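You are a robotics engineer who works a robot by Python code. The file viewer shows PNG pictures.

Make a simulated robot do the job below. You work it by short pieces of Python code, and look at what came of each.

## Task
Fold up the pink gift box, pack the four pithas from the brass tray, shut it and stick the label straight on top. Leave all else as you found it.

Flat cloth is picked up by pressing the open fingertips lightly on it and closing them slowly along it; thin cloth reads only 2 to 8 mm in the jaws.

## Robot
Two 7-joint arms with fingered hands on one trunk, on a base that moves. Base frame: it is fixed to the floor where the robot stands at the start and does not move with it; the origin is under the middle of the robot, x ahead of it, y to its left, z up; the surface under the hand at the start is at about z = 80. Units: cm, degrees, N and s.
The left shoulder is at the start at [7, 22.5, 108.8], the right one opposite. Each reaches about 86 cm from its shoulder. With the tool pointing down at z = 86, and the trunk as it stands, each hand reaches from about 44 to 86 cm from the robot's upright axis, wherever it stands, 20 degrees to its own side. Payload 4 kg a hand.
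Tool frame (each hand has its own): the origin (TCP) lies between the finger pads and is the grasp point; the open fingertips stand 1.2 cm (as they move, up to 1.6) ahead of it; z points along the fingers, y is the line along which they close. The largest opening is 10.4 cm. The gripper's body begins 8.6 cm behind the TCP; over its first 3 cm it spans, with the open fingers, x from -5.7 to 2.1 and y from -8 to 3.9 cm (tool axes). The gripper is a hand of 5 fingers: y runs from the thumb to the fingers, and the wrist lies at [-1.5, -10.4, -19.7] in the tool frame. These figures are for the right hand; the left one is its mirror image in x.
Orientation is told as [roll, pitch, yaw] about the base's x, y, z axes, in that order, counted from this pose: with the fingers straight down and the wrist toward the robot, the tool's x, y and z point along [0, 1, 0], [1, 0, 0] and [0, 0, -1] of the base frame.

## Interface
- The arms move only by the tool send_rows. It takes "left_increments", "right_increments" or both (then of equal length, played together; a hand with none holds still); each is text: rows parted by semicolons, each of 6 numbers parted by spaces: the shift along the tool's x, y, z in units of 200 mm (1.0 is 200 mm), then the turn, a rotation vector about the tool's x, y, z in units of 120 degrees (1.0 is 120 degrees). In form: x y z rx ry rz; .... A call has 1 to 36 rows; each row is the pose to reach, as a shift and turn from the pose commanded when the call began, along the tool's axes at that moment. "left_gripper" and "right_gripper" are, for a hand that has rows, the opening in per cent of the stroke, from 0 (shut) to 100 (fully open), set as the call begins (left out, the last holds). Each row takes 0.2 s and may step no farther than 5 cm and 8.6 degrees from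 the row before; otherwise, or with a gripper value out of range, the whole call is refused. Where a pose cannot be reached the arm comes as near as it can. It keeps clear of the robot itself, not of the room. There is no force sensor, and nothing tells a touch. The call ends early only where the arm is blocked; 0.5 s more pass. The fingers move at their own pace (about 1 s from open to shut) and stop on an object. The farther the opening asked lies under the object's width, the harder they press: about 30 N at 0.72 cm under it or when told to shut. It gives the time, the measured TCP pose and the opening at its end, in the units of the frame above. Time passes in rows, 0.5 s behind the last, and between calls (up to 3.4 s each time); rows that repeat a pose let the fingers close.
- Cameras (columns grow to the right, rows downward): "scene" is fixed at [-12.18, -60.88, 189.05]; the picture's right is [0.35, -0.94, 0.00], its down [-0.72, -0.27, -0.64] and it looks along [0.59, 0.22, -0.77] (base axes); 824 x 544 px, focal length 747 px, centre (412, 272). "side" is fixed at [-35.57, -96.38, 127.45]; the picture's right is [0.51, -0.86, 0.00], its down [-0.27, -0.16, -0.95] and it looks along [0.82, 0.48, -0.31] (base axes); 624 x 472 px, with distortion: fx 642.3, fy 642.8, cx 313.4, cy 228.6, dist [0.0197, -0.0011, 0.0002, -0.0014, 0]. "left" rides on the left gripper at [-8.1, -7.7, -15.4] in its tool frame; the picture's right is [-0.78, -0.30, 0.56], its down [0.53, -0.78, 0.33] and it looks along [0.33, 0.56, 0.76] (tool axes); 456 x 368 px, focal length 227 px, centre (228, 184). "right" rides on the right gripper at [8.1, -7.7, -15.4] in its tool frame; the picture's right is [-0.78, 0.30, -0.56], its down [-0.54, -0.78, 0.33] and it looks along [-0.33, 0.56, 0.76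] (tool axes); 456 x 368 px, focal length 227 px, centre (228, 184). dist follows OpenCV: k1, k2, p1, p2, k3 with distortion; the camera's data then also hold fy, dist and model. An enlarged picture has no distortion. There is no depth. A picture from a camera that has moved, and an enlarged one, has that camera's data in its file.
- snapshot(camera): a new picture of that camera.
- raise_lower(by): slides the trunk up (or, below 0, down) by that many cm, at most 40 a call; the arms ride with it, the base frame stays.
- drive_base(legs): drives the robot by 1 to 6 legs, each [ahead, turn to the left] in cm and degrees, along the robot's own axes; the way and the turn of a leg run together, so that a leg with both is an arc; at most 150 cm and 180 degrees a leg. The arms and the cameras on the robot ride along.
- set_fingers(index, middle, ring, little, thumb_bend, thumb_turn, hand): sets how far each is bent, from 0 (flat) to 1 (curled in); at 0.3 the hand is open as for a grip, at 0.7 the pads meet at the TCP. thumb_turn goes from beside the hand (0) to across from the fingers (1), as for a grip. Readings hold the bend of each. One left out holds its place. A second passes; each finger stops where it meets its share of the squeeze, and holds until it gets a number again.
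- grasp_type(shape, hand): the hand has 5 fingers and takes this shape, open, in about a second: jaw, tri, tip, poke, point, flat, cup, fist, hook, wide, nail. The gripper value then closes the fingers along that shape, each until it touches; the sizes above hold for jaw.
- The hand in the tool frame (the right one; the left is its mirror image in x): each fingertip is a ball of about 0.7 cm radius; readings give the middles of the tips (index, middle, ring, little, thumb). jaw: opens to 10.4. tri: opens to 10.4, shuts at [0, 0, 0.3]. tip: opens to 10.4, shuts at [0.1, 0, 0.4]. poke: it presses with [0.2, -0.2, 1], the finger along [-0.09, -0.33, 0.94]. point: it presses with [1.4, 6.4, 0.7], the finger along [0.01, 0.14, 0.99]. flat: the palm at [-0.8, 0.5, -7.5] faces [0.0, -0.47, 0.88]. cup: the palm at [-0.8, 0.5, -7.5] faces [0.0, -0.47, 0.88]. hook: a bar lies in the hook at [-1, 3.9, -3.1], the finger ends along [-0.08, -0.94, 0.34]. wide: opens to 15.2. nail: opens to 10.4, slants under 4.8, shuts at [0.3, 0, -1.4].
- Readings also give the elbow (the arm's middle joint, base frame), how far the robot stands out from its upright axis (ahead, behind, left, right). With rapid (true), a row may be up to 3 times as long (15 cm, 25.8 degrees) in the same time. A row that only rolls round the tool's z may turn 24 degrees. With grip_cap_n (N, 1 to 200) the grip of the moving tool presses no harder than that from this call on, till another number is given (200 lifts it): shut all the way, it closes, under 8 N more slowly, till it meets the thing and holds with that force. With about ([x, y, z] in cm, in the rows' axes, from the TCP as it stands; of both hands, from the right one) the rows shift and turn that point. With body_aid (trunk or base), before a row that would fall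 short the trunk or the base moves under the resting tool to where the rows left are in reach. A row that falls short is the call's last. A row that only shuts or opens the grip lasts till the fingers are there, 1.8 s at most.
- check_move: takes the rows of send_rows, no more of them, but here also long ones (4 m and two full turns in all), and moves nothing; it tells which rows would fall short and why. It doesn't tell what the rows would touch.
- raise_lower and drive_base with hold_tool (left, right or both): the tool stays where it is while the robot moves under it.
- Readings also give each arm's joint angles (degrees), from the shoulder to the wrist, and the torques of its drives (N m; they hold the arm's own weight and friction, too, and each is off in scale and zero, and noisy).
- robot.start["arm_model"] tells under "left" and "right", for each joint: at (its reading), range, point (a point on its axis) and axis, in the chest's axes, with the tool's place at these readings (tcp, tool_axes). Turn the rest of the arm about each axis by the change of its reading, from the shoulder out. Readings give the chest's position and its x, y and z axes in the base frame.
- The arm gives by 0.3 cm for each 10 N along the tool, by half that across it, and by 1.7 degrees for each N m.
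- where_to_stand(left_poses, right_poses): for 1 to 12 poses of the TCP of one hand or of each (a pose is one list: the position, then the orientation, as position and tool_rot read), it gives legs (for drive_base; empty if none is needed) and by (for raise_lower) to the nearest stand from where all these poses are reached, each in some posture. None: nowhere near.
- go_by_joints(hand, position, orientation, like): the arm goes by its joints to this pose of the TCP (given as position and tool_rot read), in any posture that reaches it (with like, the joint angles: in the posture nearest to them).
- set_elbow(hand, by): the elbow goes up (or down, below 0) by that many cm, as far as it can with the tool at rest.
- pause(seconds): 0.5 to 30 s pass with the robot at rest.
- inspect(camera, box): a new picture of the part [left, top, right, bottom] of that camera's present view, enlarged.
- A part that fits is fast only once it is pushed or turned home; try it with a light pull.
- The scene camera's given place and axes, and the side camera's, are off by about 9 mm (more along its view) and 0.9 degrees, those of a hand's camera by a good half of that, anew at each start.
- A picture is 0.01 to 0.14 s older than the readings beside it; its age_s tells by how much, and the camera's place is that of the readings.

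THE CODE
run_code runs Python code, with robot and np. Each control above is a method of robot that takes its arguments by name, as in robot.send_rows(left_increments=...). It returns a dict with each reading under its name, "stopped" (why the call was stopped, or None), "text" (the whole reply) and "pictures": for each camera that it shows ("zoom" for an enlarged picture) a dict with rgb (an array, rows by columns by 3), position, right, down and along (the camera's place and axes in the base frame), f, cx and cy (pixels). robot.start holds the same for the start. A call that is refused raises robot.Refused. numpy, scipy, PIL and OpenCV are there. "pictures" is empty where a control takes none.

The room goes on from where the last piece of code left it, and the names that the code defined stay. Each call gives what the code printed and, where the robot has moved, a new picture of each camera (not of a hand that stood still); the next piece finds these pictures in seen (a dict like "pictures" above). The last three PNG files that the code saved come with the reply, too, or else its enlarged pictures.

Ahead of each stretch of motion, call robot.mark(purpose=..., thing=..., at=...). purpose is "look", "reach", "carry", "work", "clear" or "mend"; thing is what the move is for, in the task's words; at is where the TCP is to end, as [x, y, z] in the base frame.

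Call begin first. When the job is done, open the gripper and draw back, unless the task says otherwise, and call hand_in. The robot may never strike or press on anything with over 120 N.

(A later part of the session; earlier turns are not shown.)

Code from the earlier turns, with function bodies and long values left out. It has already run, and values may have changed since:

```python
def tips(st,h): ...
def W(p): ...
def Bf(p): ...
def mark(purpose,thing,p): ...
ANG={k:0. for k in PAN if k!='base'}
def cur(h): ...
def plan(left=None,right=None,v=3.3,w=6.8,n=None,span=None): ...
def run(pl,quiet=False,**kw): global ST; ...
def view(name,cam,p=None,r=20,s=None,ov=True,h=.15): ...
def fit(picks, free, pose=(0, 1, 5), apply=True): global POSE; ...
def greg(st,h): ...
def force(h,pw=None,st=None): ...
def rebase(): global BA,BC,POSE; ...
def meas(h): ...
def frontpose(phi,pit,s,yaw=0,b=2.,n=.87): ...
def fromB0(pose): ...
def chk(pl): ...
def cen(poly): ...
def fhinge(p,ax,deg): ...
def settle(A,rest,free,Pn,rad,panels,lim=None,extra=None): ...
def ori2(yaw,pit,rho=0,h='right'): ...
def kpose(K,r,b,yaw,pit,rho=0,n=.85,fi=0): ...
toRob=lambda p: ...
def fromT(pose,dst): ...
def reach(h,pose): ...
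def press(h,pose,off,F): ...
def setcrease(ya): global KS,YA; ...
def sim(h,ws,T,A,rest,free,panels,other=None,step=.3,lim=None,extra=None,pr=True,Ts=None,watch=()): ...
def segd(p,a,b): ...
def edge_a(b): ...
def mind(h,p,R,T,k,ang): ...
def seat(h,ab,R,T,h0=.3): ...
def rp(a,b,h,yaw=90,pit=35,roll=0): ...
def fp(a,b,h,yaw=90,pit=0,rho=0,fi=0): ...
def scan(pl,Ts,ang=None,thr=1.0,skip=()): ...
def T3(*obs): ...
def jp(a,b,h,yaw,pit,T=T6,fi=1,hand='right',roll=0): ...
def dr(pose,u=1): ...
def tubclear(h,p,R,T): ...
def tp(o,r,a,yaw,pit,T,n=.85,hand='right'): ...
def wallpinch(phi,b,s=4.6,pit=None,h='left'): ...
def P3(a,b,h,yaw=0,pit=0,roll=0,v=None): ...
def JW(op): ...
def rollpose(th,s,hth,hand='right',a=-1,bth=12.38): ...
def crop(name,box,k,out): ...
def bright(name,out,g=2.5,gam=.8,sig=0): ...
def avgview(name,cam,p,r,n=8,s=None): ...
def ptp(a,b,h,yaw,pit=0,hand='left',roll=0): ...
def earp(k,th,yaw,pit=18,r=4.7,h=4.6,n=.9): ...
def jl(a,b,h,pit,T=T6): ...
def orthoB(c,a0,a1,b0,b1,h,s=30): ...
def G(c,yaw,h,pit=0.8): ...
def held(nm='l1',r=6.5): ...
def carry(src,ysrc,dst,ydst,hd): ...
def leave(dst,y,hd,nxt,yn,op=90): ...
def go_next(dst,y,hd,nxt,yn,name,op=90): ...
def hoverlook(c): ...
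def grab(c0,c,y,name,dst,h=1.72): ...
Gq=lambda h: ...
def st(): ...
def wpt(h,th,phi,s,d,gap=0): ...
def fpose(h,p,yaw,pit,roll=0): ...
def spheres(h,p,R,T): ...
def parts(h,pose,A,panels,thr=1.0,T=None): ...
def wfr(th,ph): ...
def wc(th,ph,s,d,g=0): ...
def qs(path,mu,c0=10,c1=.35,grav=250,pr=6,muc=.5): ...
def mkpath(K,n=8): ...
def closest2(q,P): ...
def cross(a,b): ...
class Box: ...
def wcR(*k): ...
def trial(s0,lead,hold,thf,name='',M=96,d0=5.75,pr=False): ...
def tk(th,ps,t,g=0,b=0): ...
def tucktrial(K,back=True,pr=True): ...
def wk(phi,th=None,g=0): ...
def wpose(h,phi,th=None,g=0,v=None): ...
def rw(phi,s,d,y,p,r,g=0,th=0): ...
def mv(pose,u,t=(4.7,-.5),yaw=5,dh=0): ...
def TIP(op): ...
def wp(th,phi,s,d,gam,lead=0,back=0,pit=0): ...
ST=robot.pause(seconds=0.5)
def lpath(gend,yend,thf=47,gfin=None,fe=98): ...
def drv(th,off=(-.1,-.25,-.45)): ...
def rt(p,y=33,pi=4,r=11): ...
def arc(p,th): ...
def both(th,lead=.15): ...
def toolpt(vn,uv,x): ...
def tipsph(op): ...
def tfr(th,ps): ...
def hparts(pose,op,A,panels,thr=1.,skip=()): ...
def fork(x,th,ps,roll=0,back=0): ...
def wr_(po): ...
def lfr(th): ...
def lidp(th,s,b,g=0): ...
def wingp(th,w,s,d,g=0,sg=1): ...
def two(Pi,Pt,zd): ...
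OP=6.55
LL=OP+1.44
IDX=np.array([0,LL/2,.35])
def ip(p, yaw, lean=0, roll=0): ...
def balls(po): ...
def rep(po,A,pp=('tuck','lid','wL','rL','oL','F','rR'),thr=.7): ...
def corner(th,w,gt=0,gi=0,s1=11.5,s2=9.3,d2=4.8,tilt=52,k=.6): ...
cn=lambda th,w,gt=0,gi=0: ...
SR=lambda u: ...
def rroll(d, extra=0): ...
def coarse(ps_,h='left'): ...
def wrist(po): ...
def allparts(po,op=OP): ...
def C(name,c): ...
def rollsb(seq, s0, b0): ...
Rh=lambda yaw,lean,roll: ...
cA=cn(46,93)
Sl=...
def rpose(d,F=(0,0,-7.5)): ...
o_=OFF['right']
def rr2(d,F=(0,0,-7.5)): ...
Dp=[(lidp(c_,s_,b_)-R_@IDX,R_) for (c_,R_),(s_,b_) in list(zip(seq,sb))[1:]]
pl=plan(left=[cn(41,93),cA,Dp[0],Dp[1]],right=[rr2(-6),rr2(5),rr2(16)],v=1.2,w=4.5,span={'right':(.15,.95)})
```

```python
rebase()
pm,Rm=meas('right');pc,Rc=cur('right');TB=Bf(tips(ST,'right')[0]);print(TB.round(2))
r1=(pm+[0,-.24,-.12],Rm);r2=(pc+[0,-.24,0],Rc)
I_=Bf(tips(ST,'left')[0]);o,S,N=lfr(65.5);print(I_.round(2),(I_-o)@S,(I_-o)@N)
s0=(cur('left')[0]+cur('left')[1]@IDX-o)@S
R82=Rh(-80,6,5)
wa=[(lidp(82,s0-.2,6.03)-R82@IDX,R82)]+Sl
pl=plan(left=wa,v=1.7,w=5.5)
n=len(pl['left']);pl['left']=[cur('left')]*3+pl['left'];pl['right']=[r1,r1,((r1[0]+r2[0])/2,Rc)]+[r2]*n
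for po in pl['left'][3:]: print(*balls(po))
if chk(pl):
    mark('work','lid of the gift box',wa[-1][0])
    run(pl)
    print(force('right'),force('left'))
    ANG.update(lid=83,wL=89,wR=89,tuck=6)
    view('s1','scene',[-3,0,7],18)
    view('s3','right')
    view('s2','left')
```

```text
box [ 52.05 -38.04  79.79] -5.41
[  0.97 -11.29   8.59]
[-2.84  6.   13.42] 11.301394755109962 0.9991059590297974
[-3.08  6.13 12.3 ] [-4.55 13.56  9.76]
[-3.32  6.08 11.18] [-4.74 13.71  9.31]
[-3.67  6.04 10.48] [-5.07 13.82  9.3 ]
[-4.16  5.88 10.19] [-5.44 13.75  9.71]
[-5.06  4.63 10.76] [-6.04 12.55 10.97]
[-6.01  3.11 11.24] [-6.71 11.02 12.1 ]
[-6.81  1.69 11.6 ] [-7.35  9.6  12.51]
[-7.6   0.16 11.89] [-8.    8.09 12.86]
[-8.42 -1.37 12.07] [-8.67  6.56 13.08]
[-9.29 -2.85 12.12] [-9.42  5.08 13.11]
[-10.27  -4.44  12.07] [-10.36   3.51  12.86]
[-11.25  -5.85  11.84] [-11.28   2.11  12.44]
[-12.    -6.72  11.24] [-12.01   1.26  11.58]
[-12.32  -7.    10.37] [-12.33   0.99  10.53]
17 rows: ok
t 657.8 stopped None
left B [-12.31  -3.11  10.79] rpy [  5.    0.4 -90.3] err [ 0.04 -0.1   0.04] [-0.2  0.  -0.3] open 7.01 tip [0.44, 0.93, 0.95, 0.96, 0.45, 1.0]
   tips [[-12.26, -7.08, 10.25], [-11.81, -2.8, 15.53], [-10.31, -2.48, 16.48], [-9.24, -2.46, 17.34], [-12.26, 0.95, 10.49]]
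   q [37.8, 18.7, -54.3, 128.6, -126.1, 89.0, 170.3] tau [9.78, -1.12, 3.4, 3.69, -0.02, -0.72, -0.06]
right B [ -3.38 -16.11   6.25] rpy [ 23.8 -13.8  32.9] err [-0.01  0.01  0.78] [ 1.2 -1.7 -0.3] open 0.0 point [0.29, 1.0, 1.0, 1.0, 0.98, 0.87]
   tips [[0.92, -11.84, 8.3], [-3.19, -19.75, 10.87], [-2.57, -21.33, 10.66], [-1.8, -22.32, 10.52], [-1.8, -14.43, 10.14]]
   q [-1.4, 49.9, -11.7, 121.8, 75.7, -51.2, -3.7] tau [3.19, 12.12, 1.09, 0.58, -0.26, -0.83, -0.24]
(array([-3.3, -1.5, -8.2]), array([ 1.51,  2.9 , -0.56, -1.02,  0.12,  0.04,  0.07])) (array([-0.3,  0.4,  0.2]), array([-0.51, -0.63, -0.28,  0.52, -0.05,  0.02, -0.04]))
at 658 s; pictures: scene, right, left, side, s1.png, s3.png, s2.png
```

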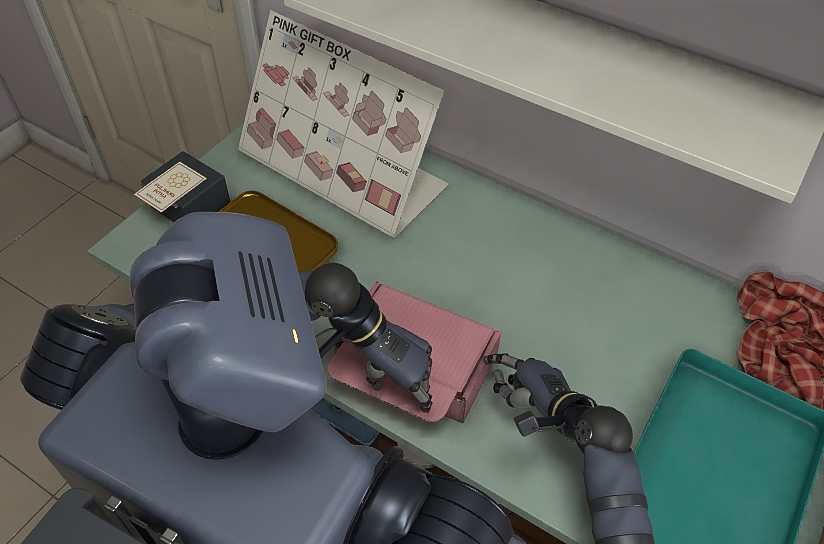

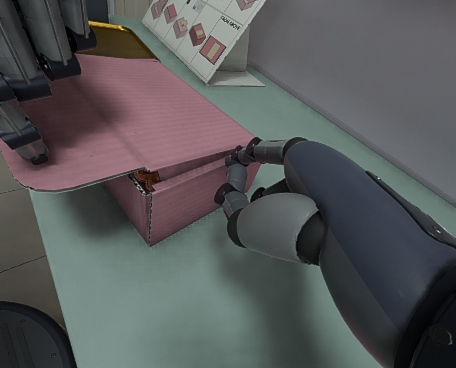

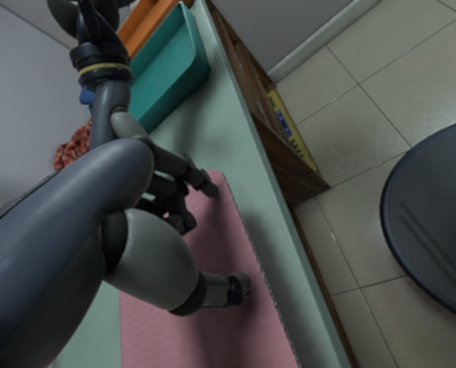

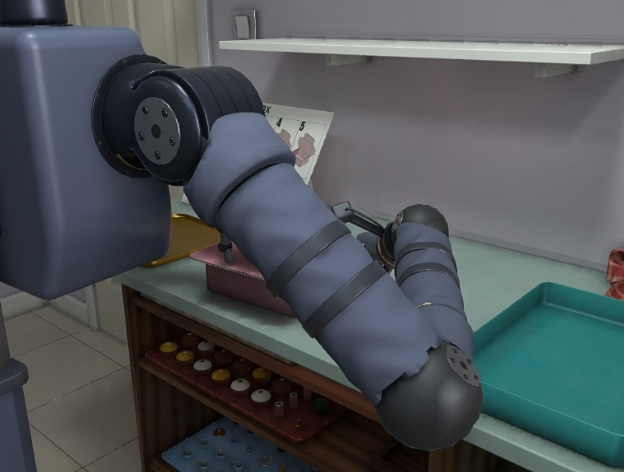

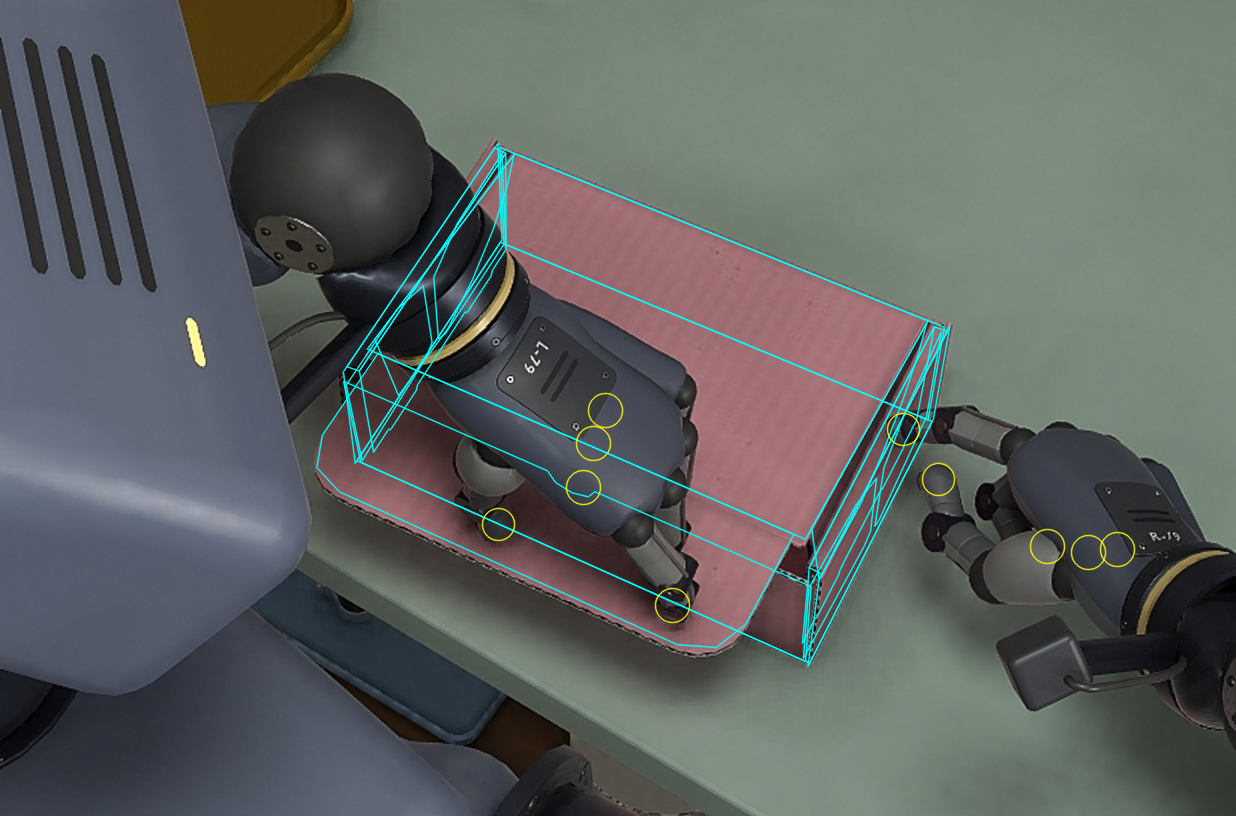

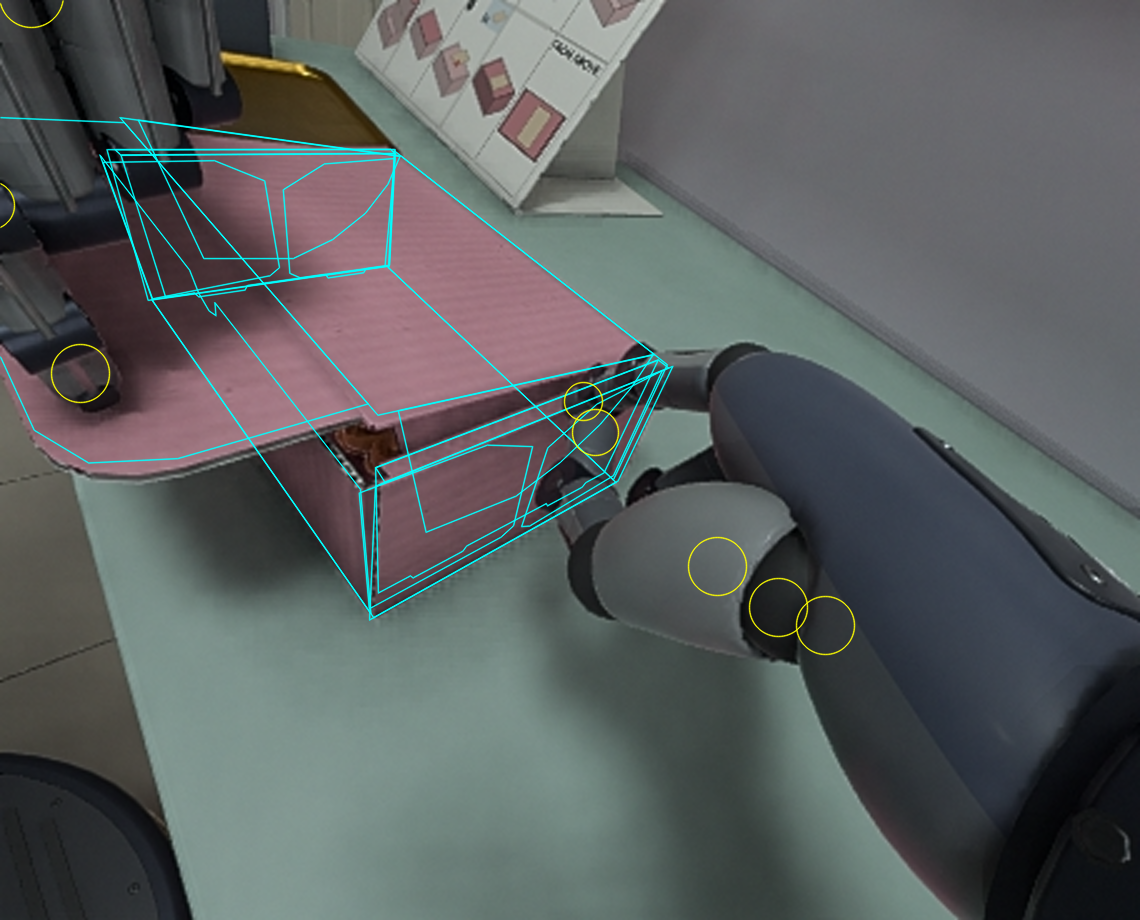

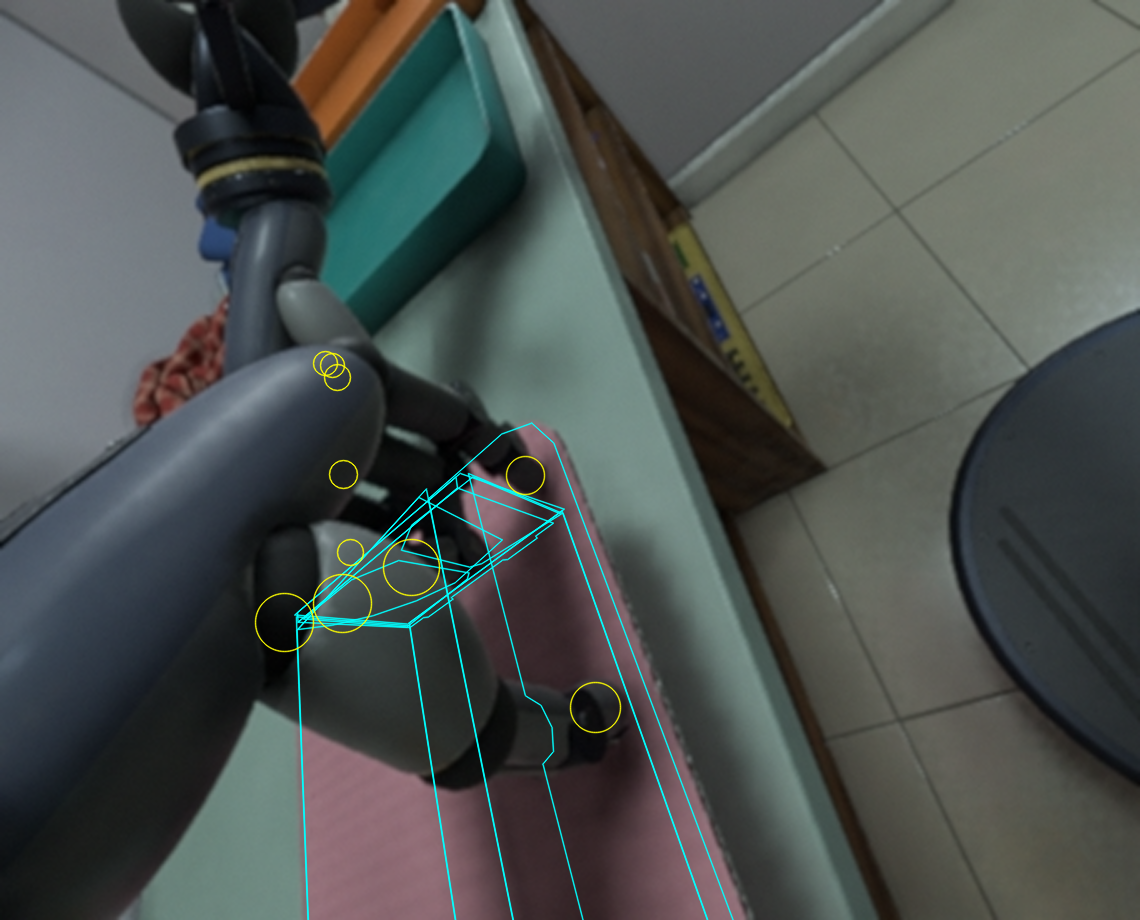

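```python
view('s1','scene',[-2,-2,6],15,ov=False)
view('s3','right',[-3,-10,7],10,ov=False)
view('s2','side',[-7,5,5],12,ov=True)
```

```text
at 658 s; pictures: s1.png, s3.png, s2.png
```

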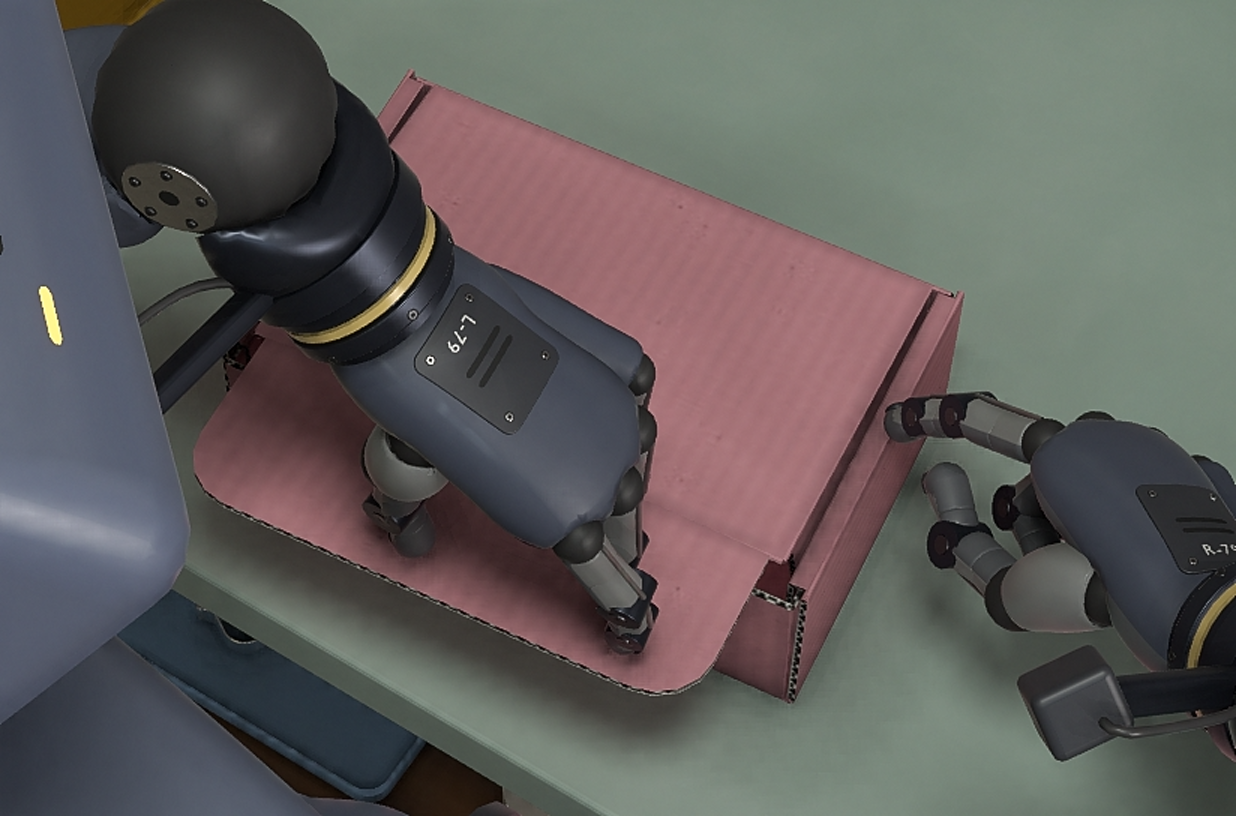

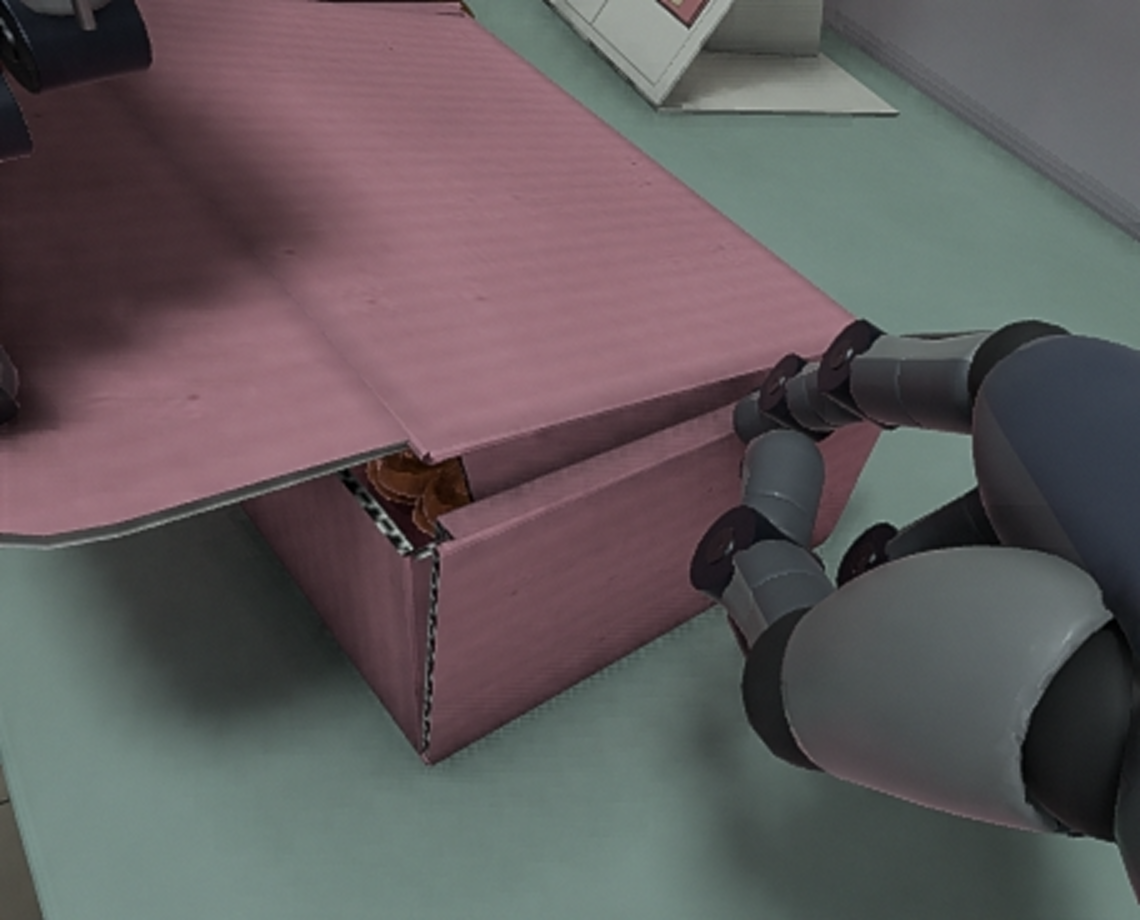

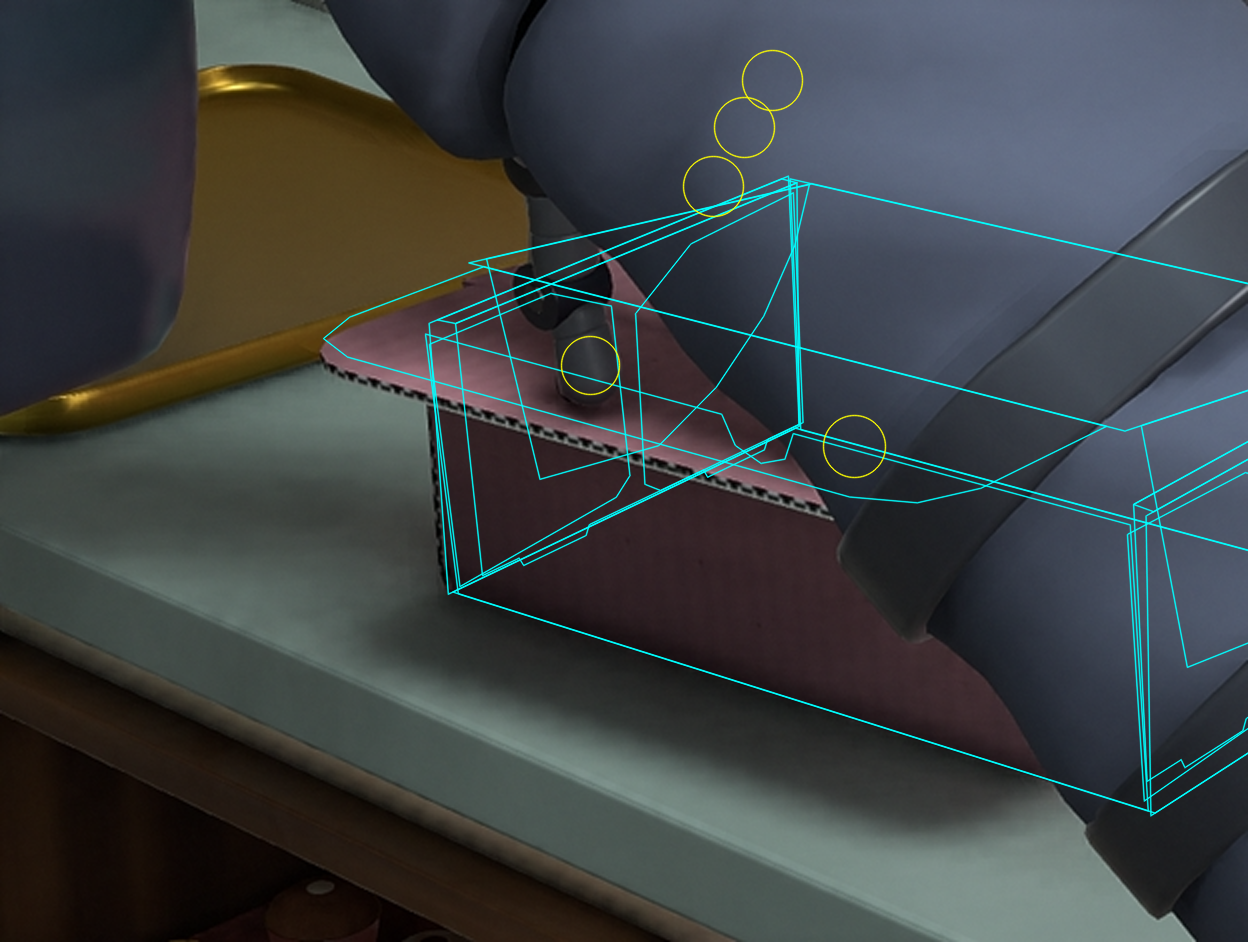

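```python
pk=[('s1','oR',(7.2,-19.17,.15),(959,294)),('s1','oL',(7.2,19.17,.15),(411,72)),('s1','F',(-14.57,-11.3,.15),(793,604)),('s1','lid',(28.45,-10.5,.15),(786,562)),('s1','base',(-7.18,-11.6,0),(791,701)),('s1','tuck',(35.3,-7.9,.15),(664,693)),('s1','tuck',(35.3,7.9,.15),(215,499)),
 ('s3','base',(-7.18,-11.6,0),(428,765)),('s3','F',(-14.57,-11.3,.15),(410,552)),('s3','oR',(-7.2,-19.17,.15),(438,547)),('s3','lid',(28.45,-10.5,.15),(426,459)),('s3','oL',(7.2,19.17,.15),(460,3)),
 ('s2','base',(-7.18,11.6,0),(446,591)),('s2','lid',(28.45,10.5,.15),(464,284)),('s2','tuck',(35.3,7.9,.15),(340,373))]
fit(pk,['lid','tuck','F'],pose=(0,1,3,5),apply=False)
fit(pk,['lid','tuck','F'])
```

```text
pose [0.1  0.22 0.   0.36 0.   0.32] {'lid': 85.7, 'tuck': 1.9, 'F': 86.3} res [0.09 0.01 0.06 0.11 0.15 1.15 0.27 0.09 0.06 0.05 0.17 0.02 0.12 0.06
 0.15]
pose [0.08 0.16 0.   0.   0.   0.26] {'lid': 85.7, 'tuck': 1.6, 'F': 86.3} res [0.1  0.05 0.05 0.13 0.15 1.18 0.26 0.1  0.05 0.07 0.13 0.09 0.17 0.07
 0.14]
at 658 s; pictures: none, as the robot has not moved
```

```python
rebase()
def wgap(th,ps,F=86.3):
    o,E=tfr(th,ps);f=np.radians(F);top=np.array([-7.03-7.54*np.cos(f),0,.15+7.54*np.sin(f)]);e=top+[-.15,0,0];q=E.T@(e-o);tip=o+E@[6.85,0,0]
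    return round(-q[2]-.15,2),round(q[0],2),tip[[0,2]].round(2)
I_,T_=Bf(tips(ST,'left')[0]),Bf(tips(ST,'left')[4]);o,E=tfr(85.7,1.6);print(E.T@(I_-o),E.T@(T_-o));t0=(E.T@(balls(cur('left'))[0]-o))[0];print(t0)
PATH=[(89.8,3,6),(89.3,18,10),(88,36,16),(85.8,52,22),(82.5,64,26),(78,73,29),(72,81,31),(66,88.5,33),(61,95,34),(58,101,35),(58.5,107,35),(63,108,35),(67,105,35)]
def tp(th,ps,l,g=0,dt=0):
    t=t0-.7*np.radians((th+ps-87.3)-(l-5))+dt;return ip(tk(th,ps,t,g,-7.15),-90,l,-.6)
for p in PATH:
    po=tp(*p);print(p,wgap(*p[:2]),*balls(po),{k:v for k,v in hparts(po,OP,{'lid':p[0],'tuck':p[1]},['tuck','lid','F'],.6).items() if not(k.startswith('tuck') and 'tip' in k)})
coarse([tp(*p) for p in PATH])
print([j['range'] for j in robot.start['arm_model']['left']['joints']] if 'joints' in robot.start['arm_model']['left'] else robot.start['arm_model']['left'].keys())
```

```text
box [ 52.14 -37.89  79.79] -5.14
[ 5.75613422 -7.18401739  1.12976462] [5.72631763 0.84445418 1.37503028]
5.823868233014273
(89.8, 3, 6) (np.float64(-0.0), np.float64(0.95), array([-13.56,   7.53])) [-12.52  -7.15   8.44] [-12.53   0.84   8.6 ] {}
(89.3, 18, 10) (np.float64(-0.13), np.float64(1.0), array([-13.26,   5.95])) [-12.36  -7.15   7.12] [-12.37   0.84   7.28] {}
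(88, 36, 16) (np.float64(-0.17), np.float64(1.14), array([-12.39,   4.47])) [-11.75  -7.15   5.92] [-11.78   0.84   6.08] {}
(85.8, 52, 22) (np.float64(-0.1), np.float64(1.51), array([-11.28,   3.75])) [-10.95  -7.15   5.39] [-10.98   0.84   5.54] {}
(82.5, 64, 26) (np.float64(0.03), np.float64(2.21), array([-10.38,   3.9 ])) [-10.27  -7.15   5.62] [-10.3    0.84   5.77] {}
(78, 73, 29) (np.float64(0.22), np.float64(3.23), array([-9.74,  4.69])) [-9.75 -7.15  6.42] [-9.79  0.84  6.58] {}
(72, 81, 31) (np.float64(0.4), np.float64(4.65), array([-9.16,  5.97])) [-9.23 -7.15  7.7 ] [-9.27  0.84  7.85] {}
(66, 88.5, 33) (np.float64(0.39), np.float64(6.1), array([-8.48,  7.23])) [-8.6  -7.15  8.95] [-8.64  0.84  9.11] {}
(61, 95, 34) (np.float64(0.18), np.float64(7.31), array([-7.78,  8.23])) [-7.94 -7.15  9.95] [-7.99  0.84 10.1 ] {}
(58, 101, 35) (np.float64(-0.32), np.float64(8.03), array([-7.09,  8.71])) [-7.33 -7.15 10.45] [-7.37  0.84 10.6 ] {}
(58.5, 107, 35) (np.float64(-1.19), np.float64(7.84), array([-6.41,  8.37])) [-6.83 -7.15 10.15] [-6.87  0.84 10.3 ] {}
(63, 108, 35) (np.float64(-1.57), np.float64(6.69), array([-6.29,  7.3 ])) [-6.87 -7.15  9.09] [-6.92  0.84  9.24] {'tuck:ring': 0.56, 'tuck:little': 0.5, 'lid:little': 0.54}
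(67, 105, 35) (np.float64(-1.4), np.float64(5.75), array([-6.58,  6.41])) [-7.19 -7.15  8.21] [-7.23  0.84  8.35] {'tuck:ring': 0.48, 'tuck:little': 0.44, 'lid:little': 0.46, 'F:index_tip': -0.15, 'F:thumb_tip': 0.06}
every row is in reach
left 
dict_keys(['at', 'range', 'point', 'axis', 'slides', 'tcp', 'tool_axes'])
at 658 s; pictures: scene, side
```

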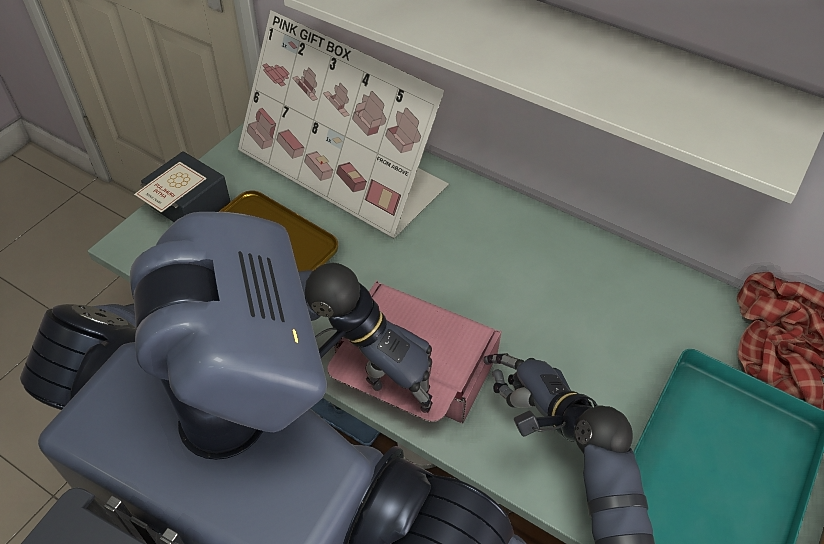

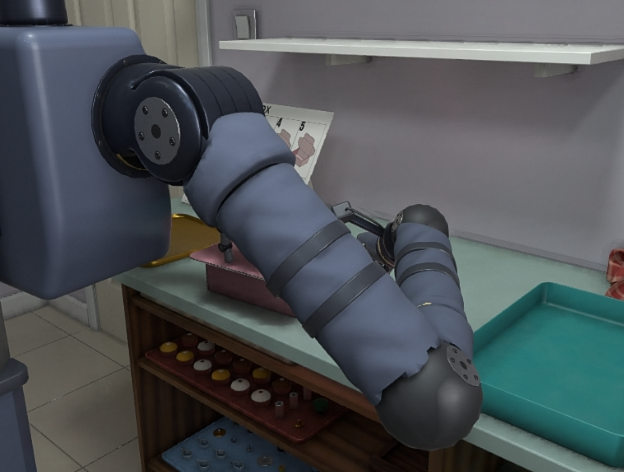

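```python
IDX=np.array([0,LL/2-.1,.6]);THB=np.array([0,-LL/2+.1,.52])
def tp(th,ps,l,g=0,dt=0):
    t=t0-.7*np.radians((th+ps-87.3)-(l-5))+dt;return ip(tk(th,ps,t,g,-7.05),-90,l,-.6)
wa=[tp(*p) for p in [(89.6,4,6),(88.8,19,10),(87.3,37,16),(85.3,52.5,22),(82.3,64,26),(78,73,29),(73,80,31)]]
pc,Rc=cur('right')
pl=plan(left=wa,right=[(pc+[0,.12,-.08],Rc)],v=.9,w=4,span={'right':(0,.15)})
for po in pl['left']: print(*balls(po))
if chk(pl):
    mark('work','tuck flap of the gift box lid',wa[-1][0])
    run(pl)
    print(force('right'),force('left'))
    ANG.update(lid=73,tuck=80)
    view('s1','scene',[-3,0,7],17)
    view('s3','right',[-4,-9,8],11)
    view('s2','side',[-7,5,5],12)
```

```text
[-12.48  -7.02   9.65] [-12.46   0.77   9.82]
[-12.52  -7.05   8.81] [-12.52   0.74   8.97]
[-12.48  -7.05   7.96] [-12.49   0.74   8.12]
[-12.33  -7.05   7.14] [-12.34   0.74   7.3 ]
[-11.97  -7.05   6.37] [-11.98   0.74   6.53]
[-11.52  -7.05   5.83] [-11.54   0.74   5.99]
[-11.    -7.05   5.51] [-11.03   0.74   5.67]
[-10.38  -7.05   5.63] [-10.42   0.74   5.79]
[-9.85 -7.05  6.24] [-9.89  0.74  6.39]
[-9.46 -7.05  7.02] [-9.5   0.74  7.17]
[-9.3  -7.05  7.47] [-9.34  0.74  7.62]
11 rows: ok
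t 661.2 stopped None
left B [-9.63 -3.27  8.13] rpy [ 30.9   0.4 -90.2] err [-0.02 -0.11  0.11] [-0.2  0.1 -0.2] open 6.84 tip [0.44, 0.93, 0.95, 0.96, 0.44, 1.0]
   tips [[-9.4, -7.28, 7.81], [-11.25, -2.95, 12.61], [-10.32, -2.63, 14.12], [-9.73, -2.61, 15.36], [-9.4, 0.8, 7.85]]
   q [26.1, 20.2, -60.5, 134.8, -159.4, 81.2, 157.3] tau [7.18, -1.55, 2.89, 4.91, -0.3, -0.98, -0.01]
right B [ -3.59 -16.15   5.43] rpy [ 23.5 -11.8  33. ] err [-0.06 -0.    0.04] [-0.1 -0.2  0. ] open 0.0 point [0.29, 1.0, 1.0, 1.0, 0.98, 0.87]
   tips [[0.84, -11.85, 7.24], [-3.27, -19.68, 10.12], [-2.65, -21.26, 9.94], [-1.89, -22.26, 9.8], [-1.91, -14.38, 9.23]]
   q [-0.4, 49.7, -13.0, 121.5, 74.3, -52.7, -2.4] tau [6.23, 12.45, 4.38, 2.77, 0.43, 0.99, -0.16]
(array([-0.3, -1.3,  1.2]), array([ 0.21,  3.88, -0.53, -1.03,  0.2 ,  0.1 , -0.05])) (array([-0.8,  0.3,  1.8]), array([-1.08, -0.71, -0.21,  0.13, -0.03,  0.01, -0.06]))
at 661 s; pictures: scene, right, left, side, s1.png, s3.png, s2.png
```

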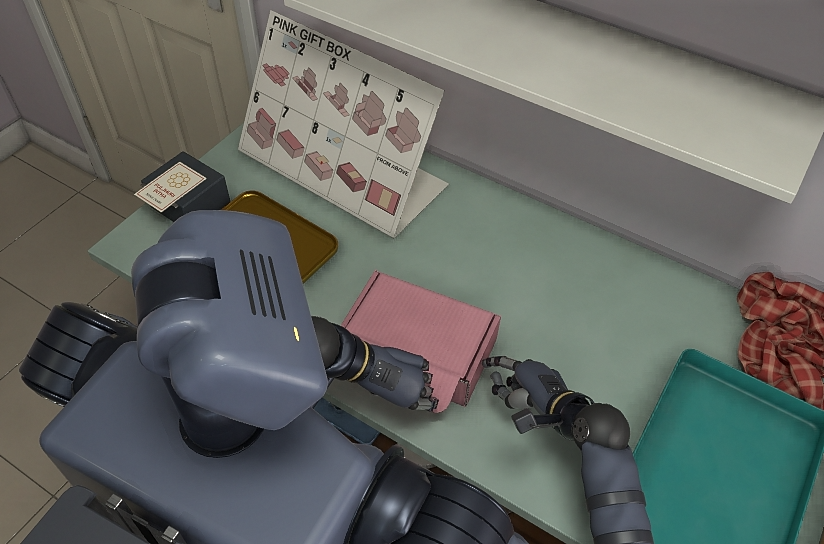

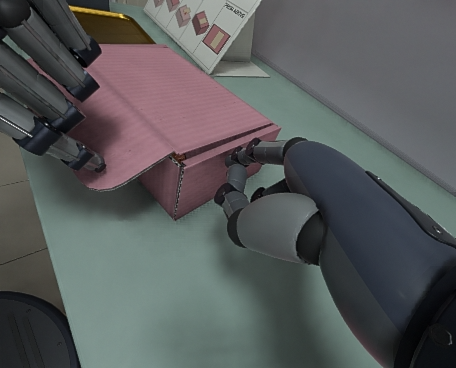

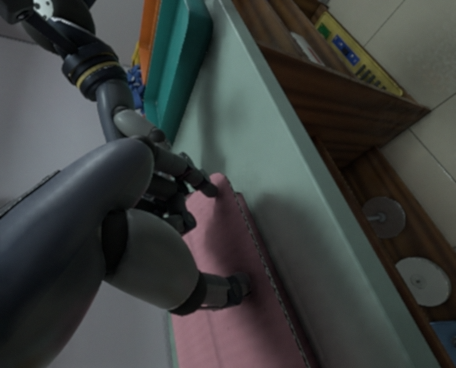

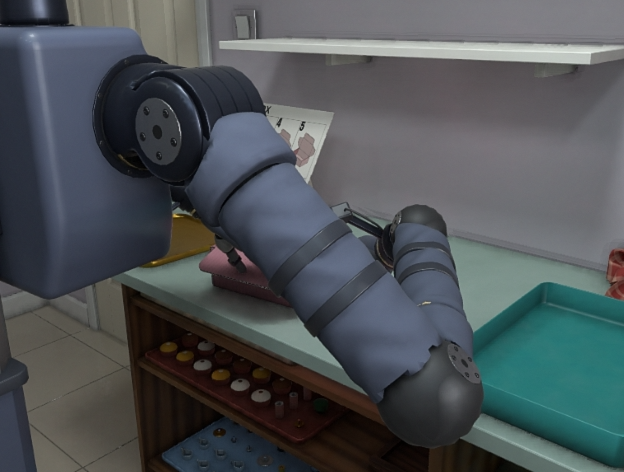

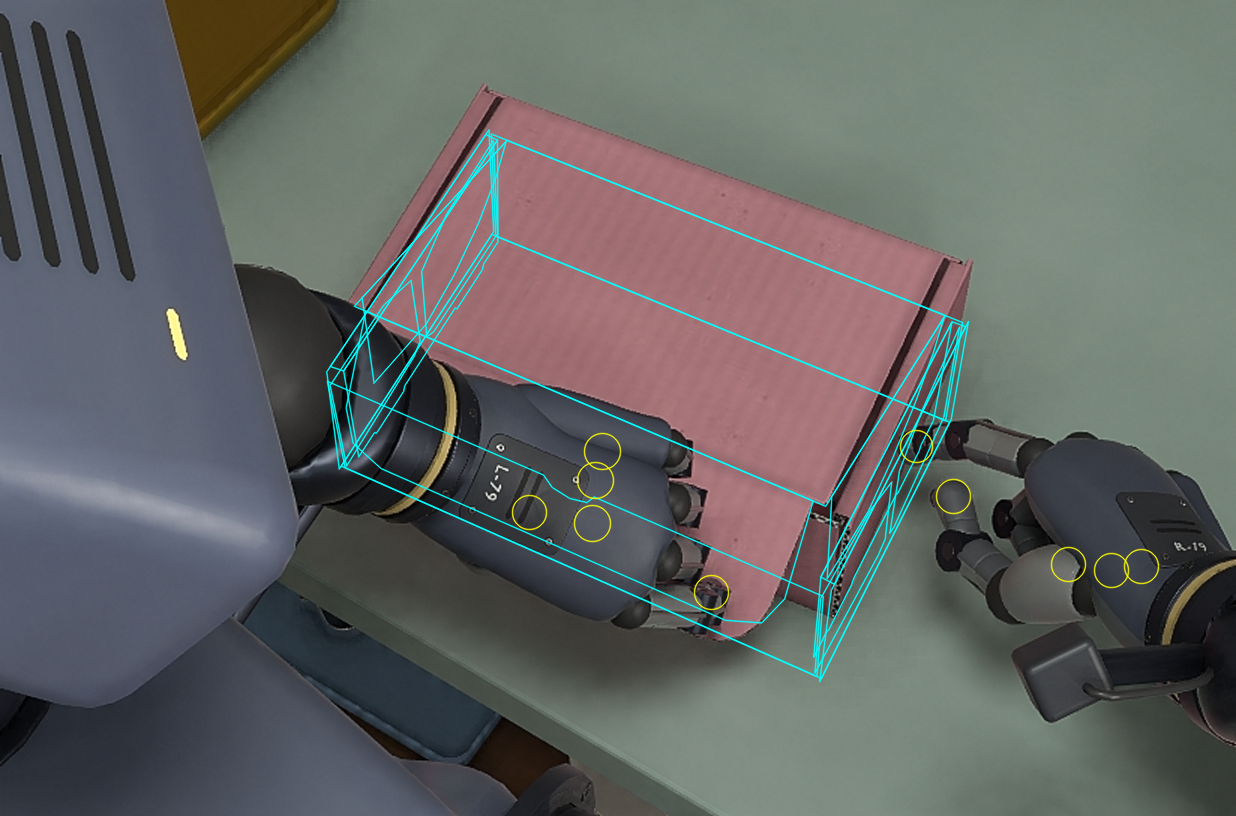

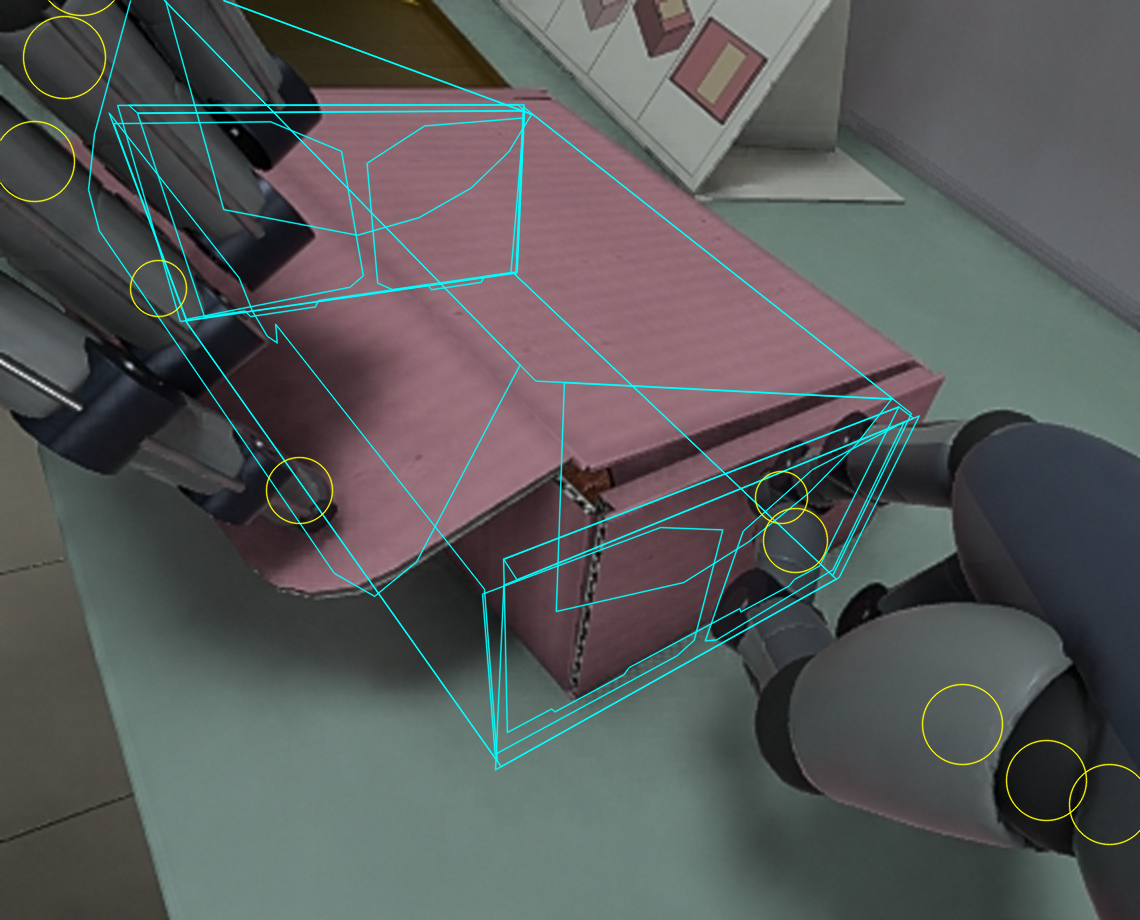

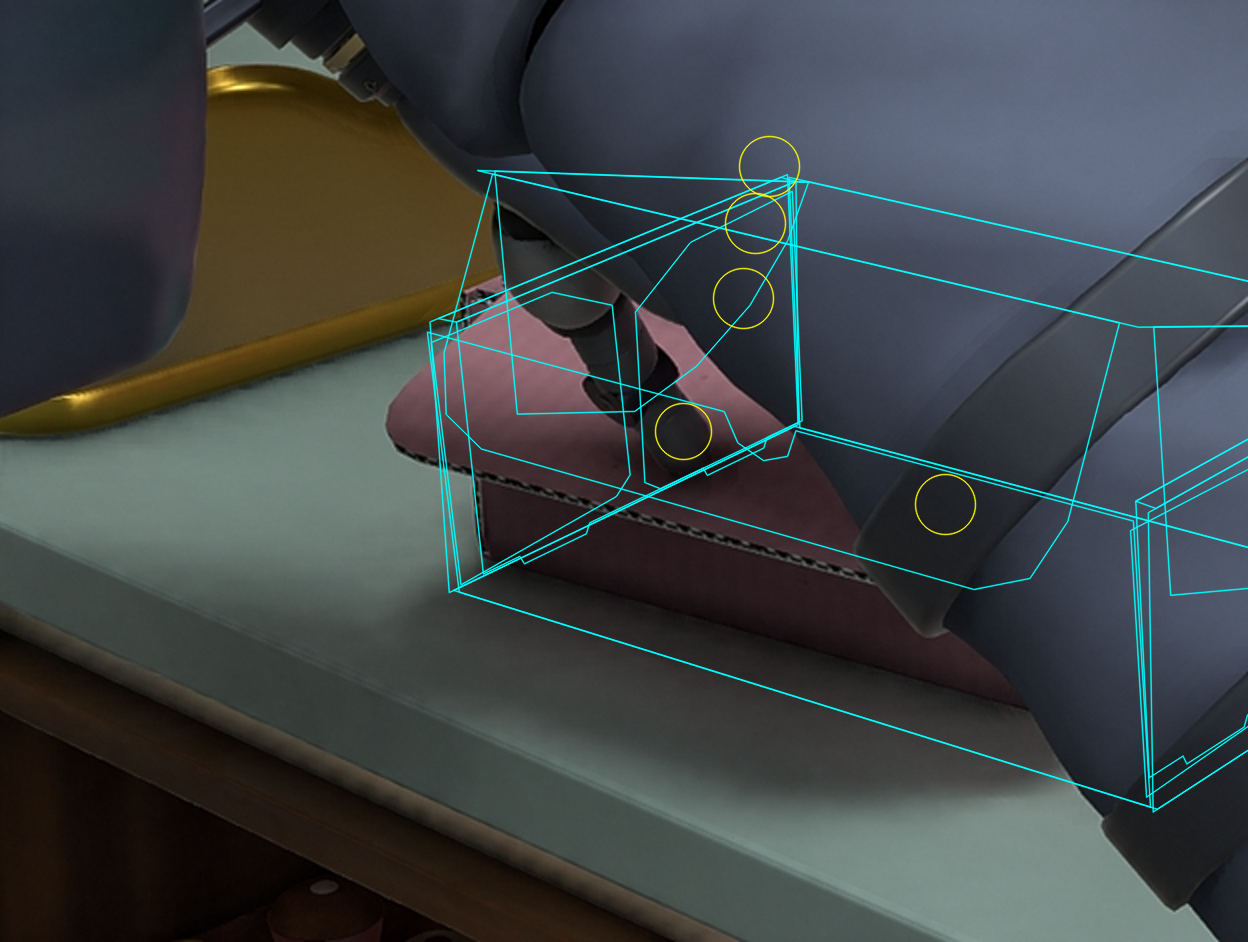

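```python
view('s1','scene',[0,-1,6],15,ov=False)
view('s3','right',[-1,-9,7],11,ov=False)
view('s2','side',[-6,5,5],12,ov=False)
```

```text
at 661 s; pictures: s1.png, s3.png, s2.png
```

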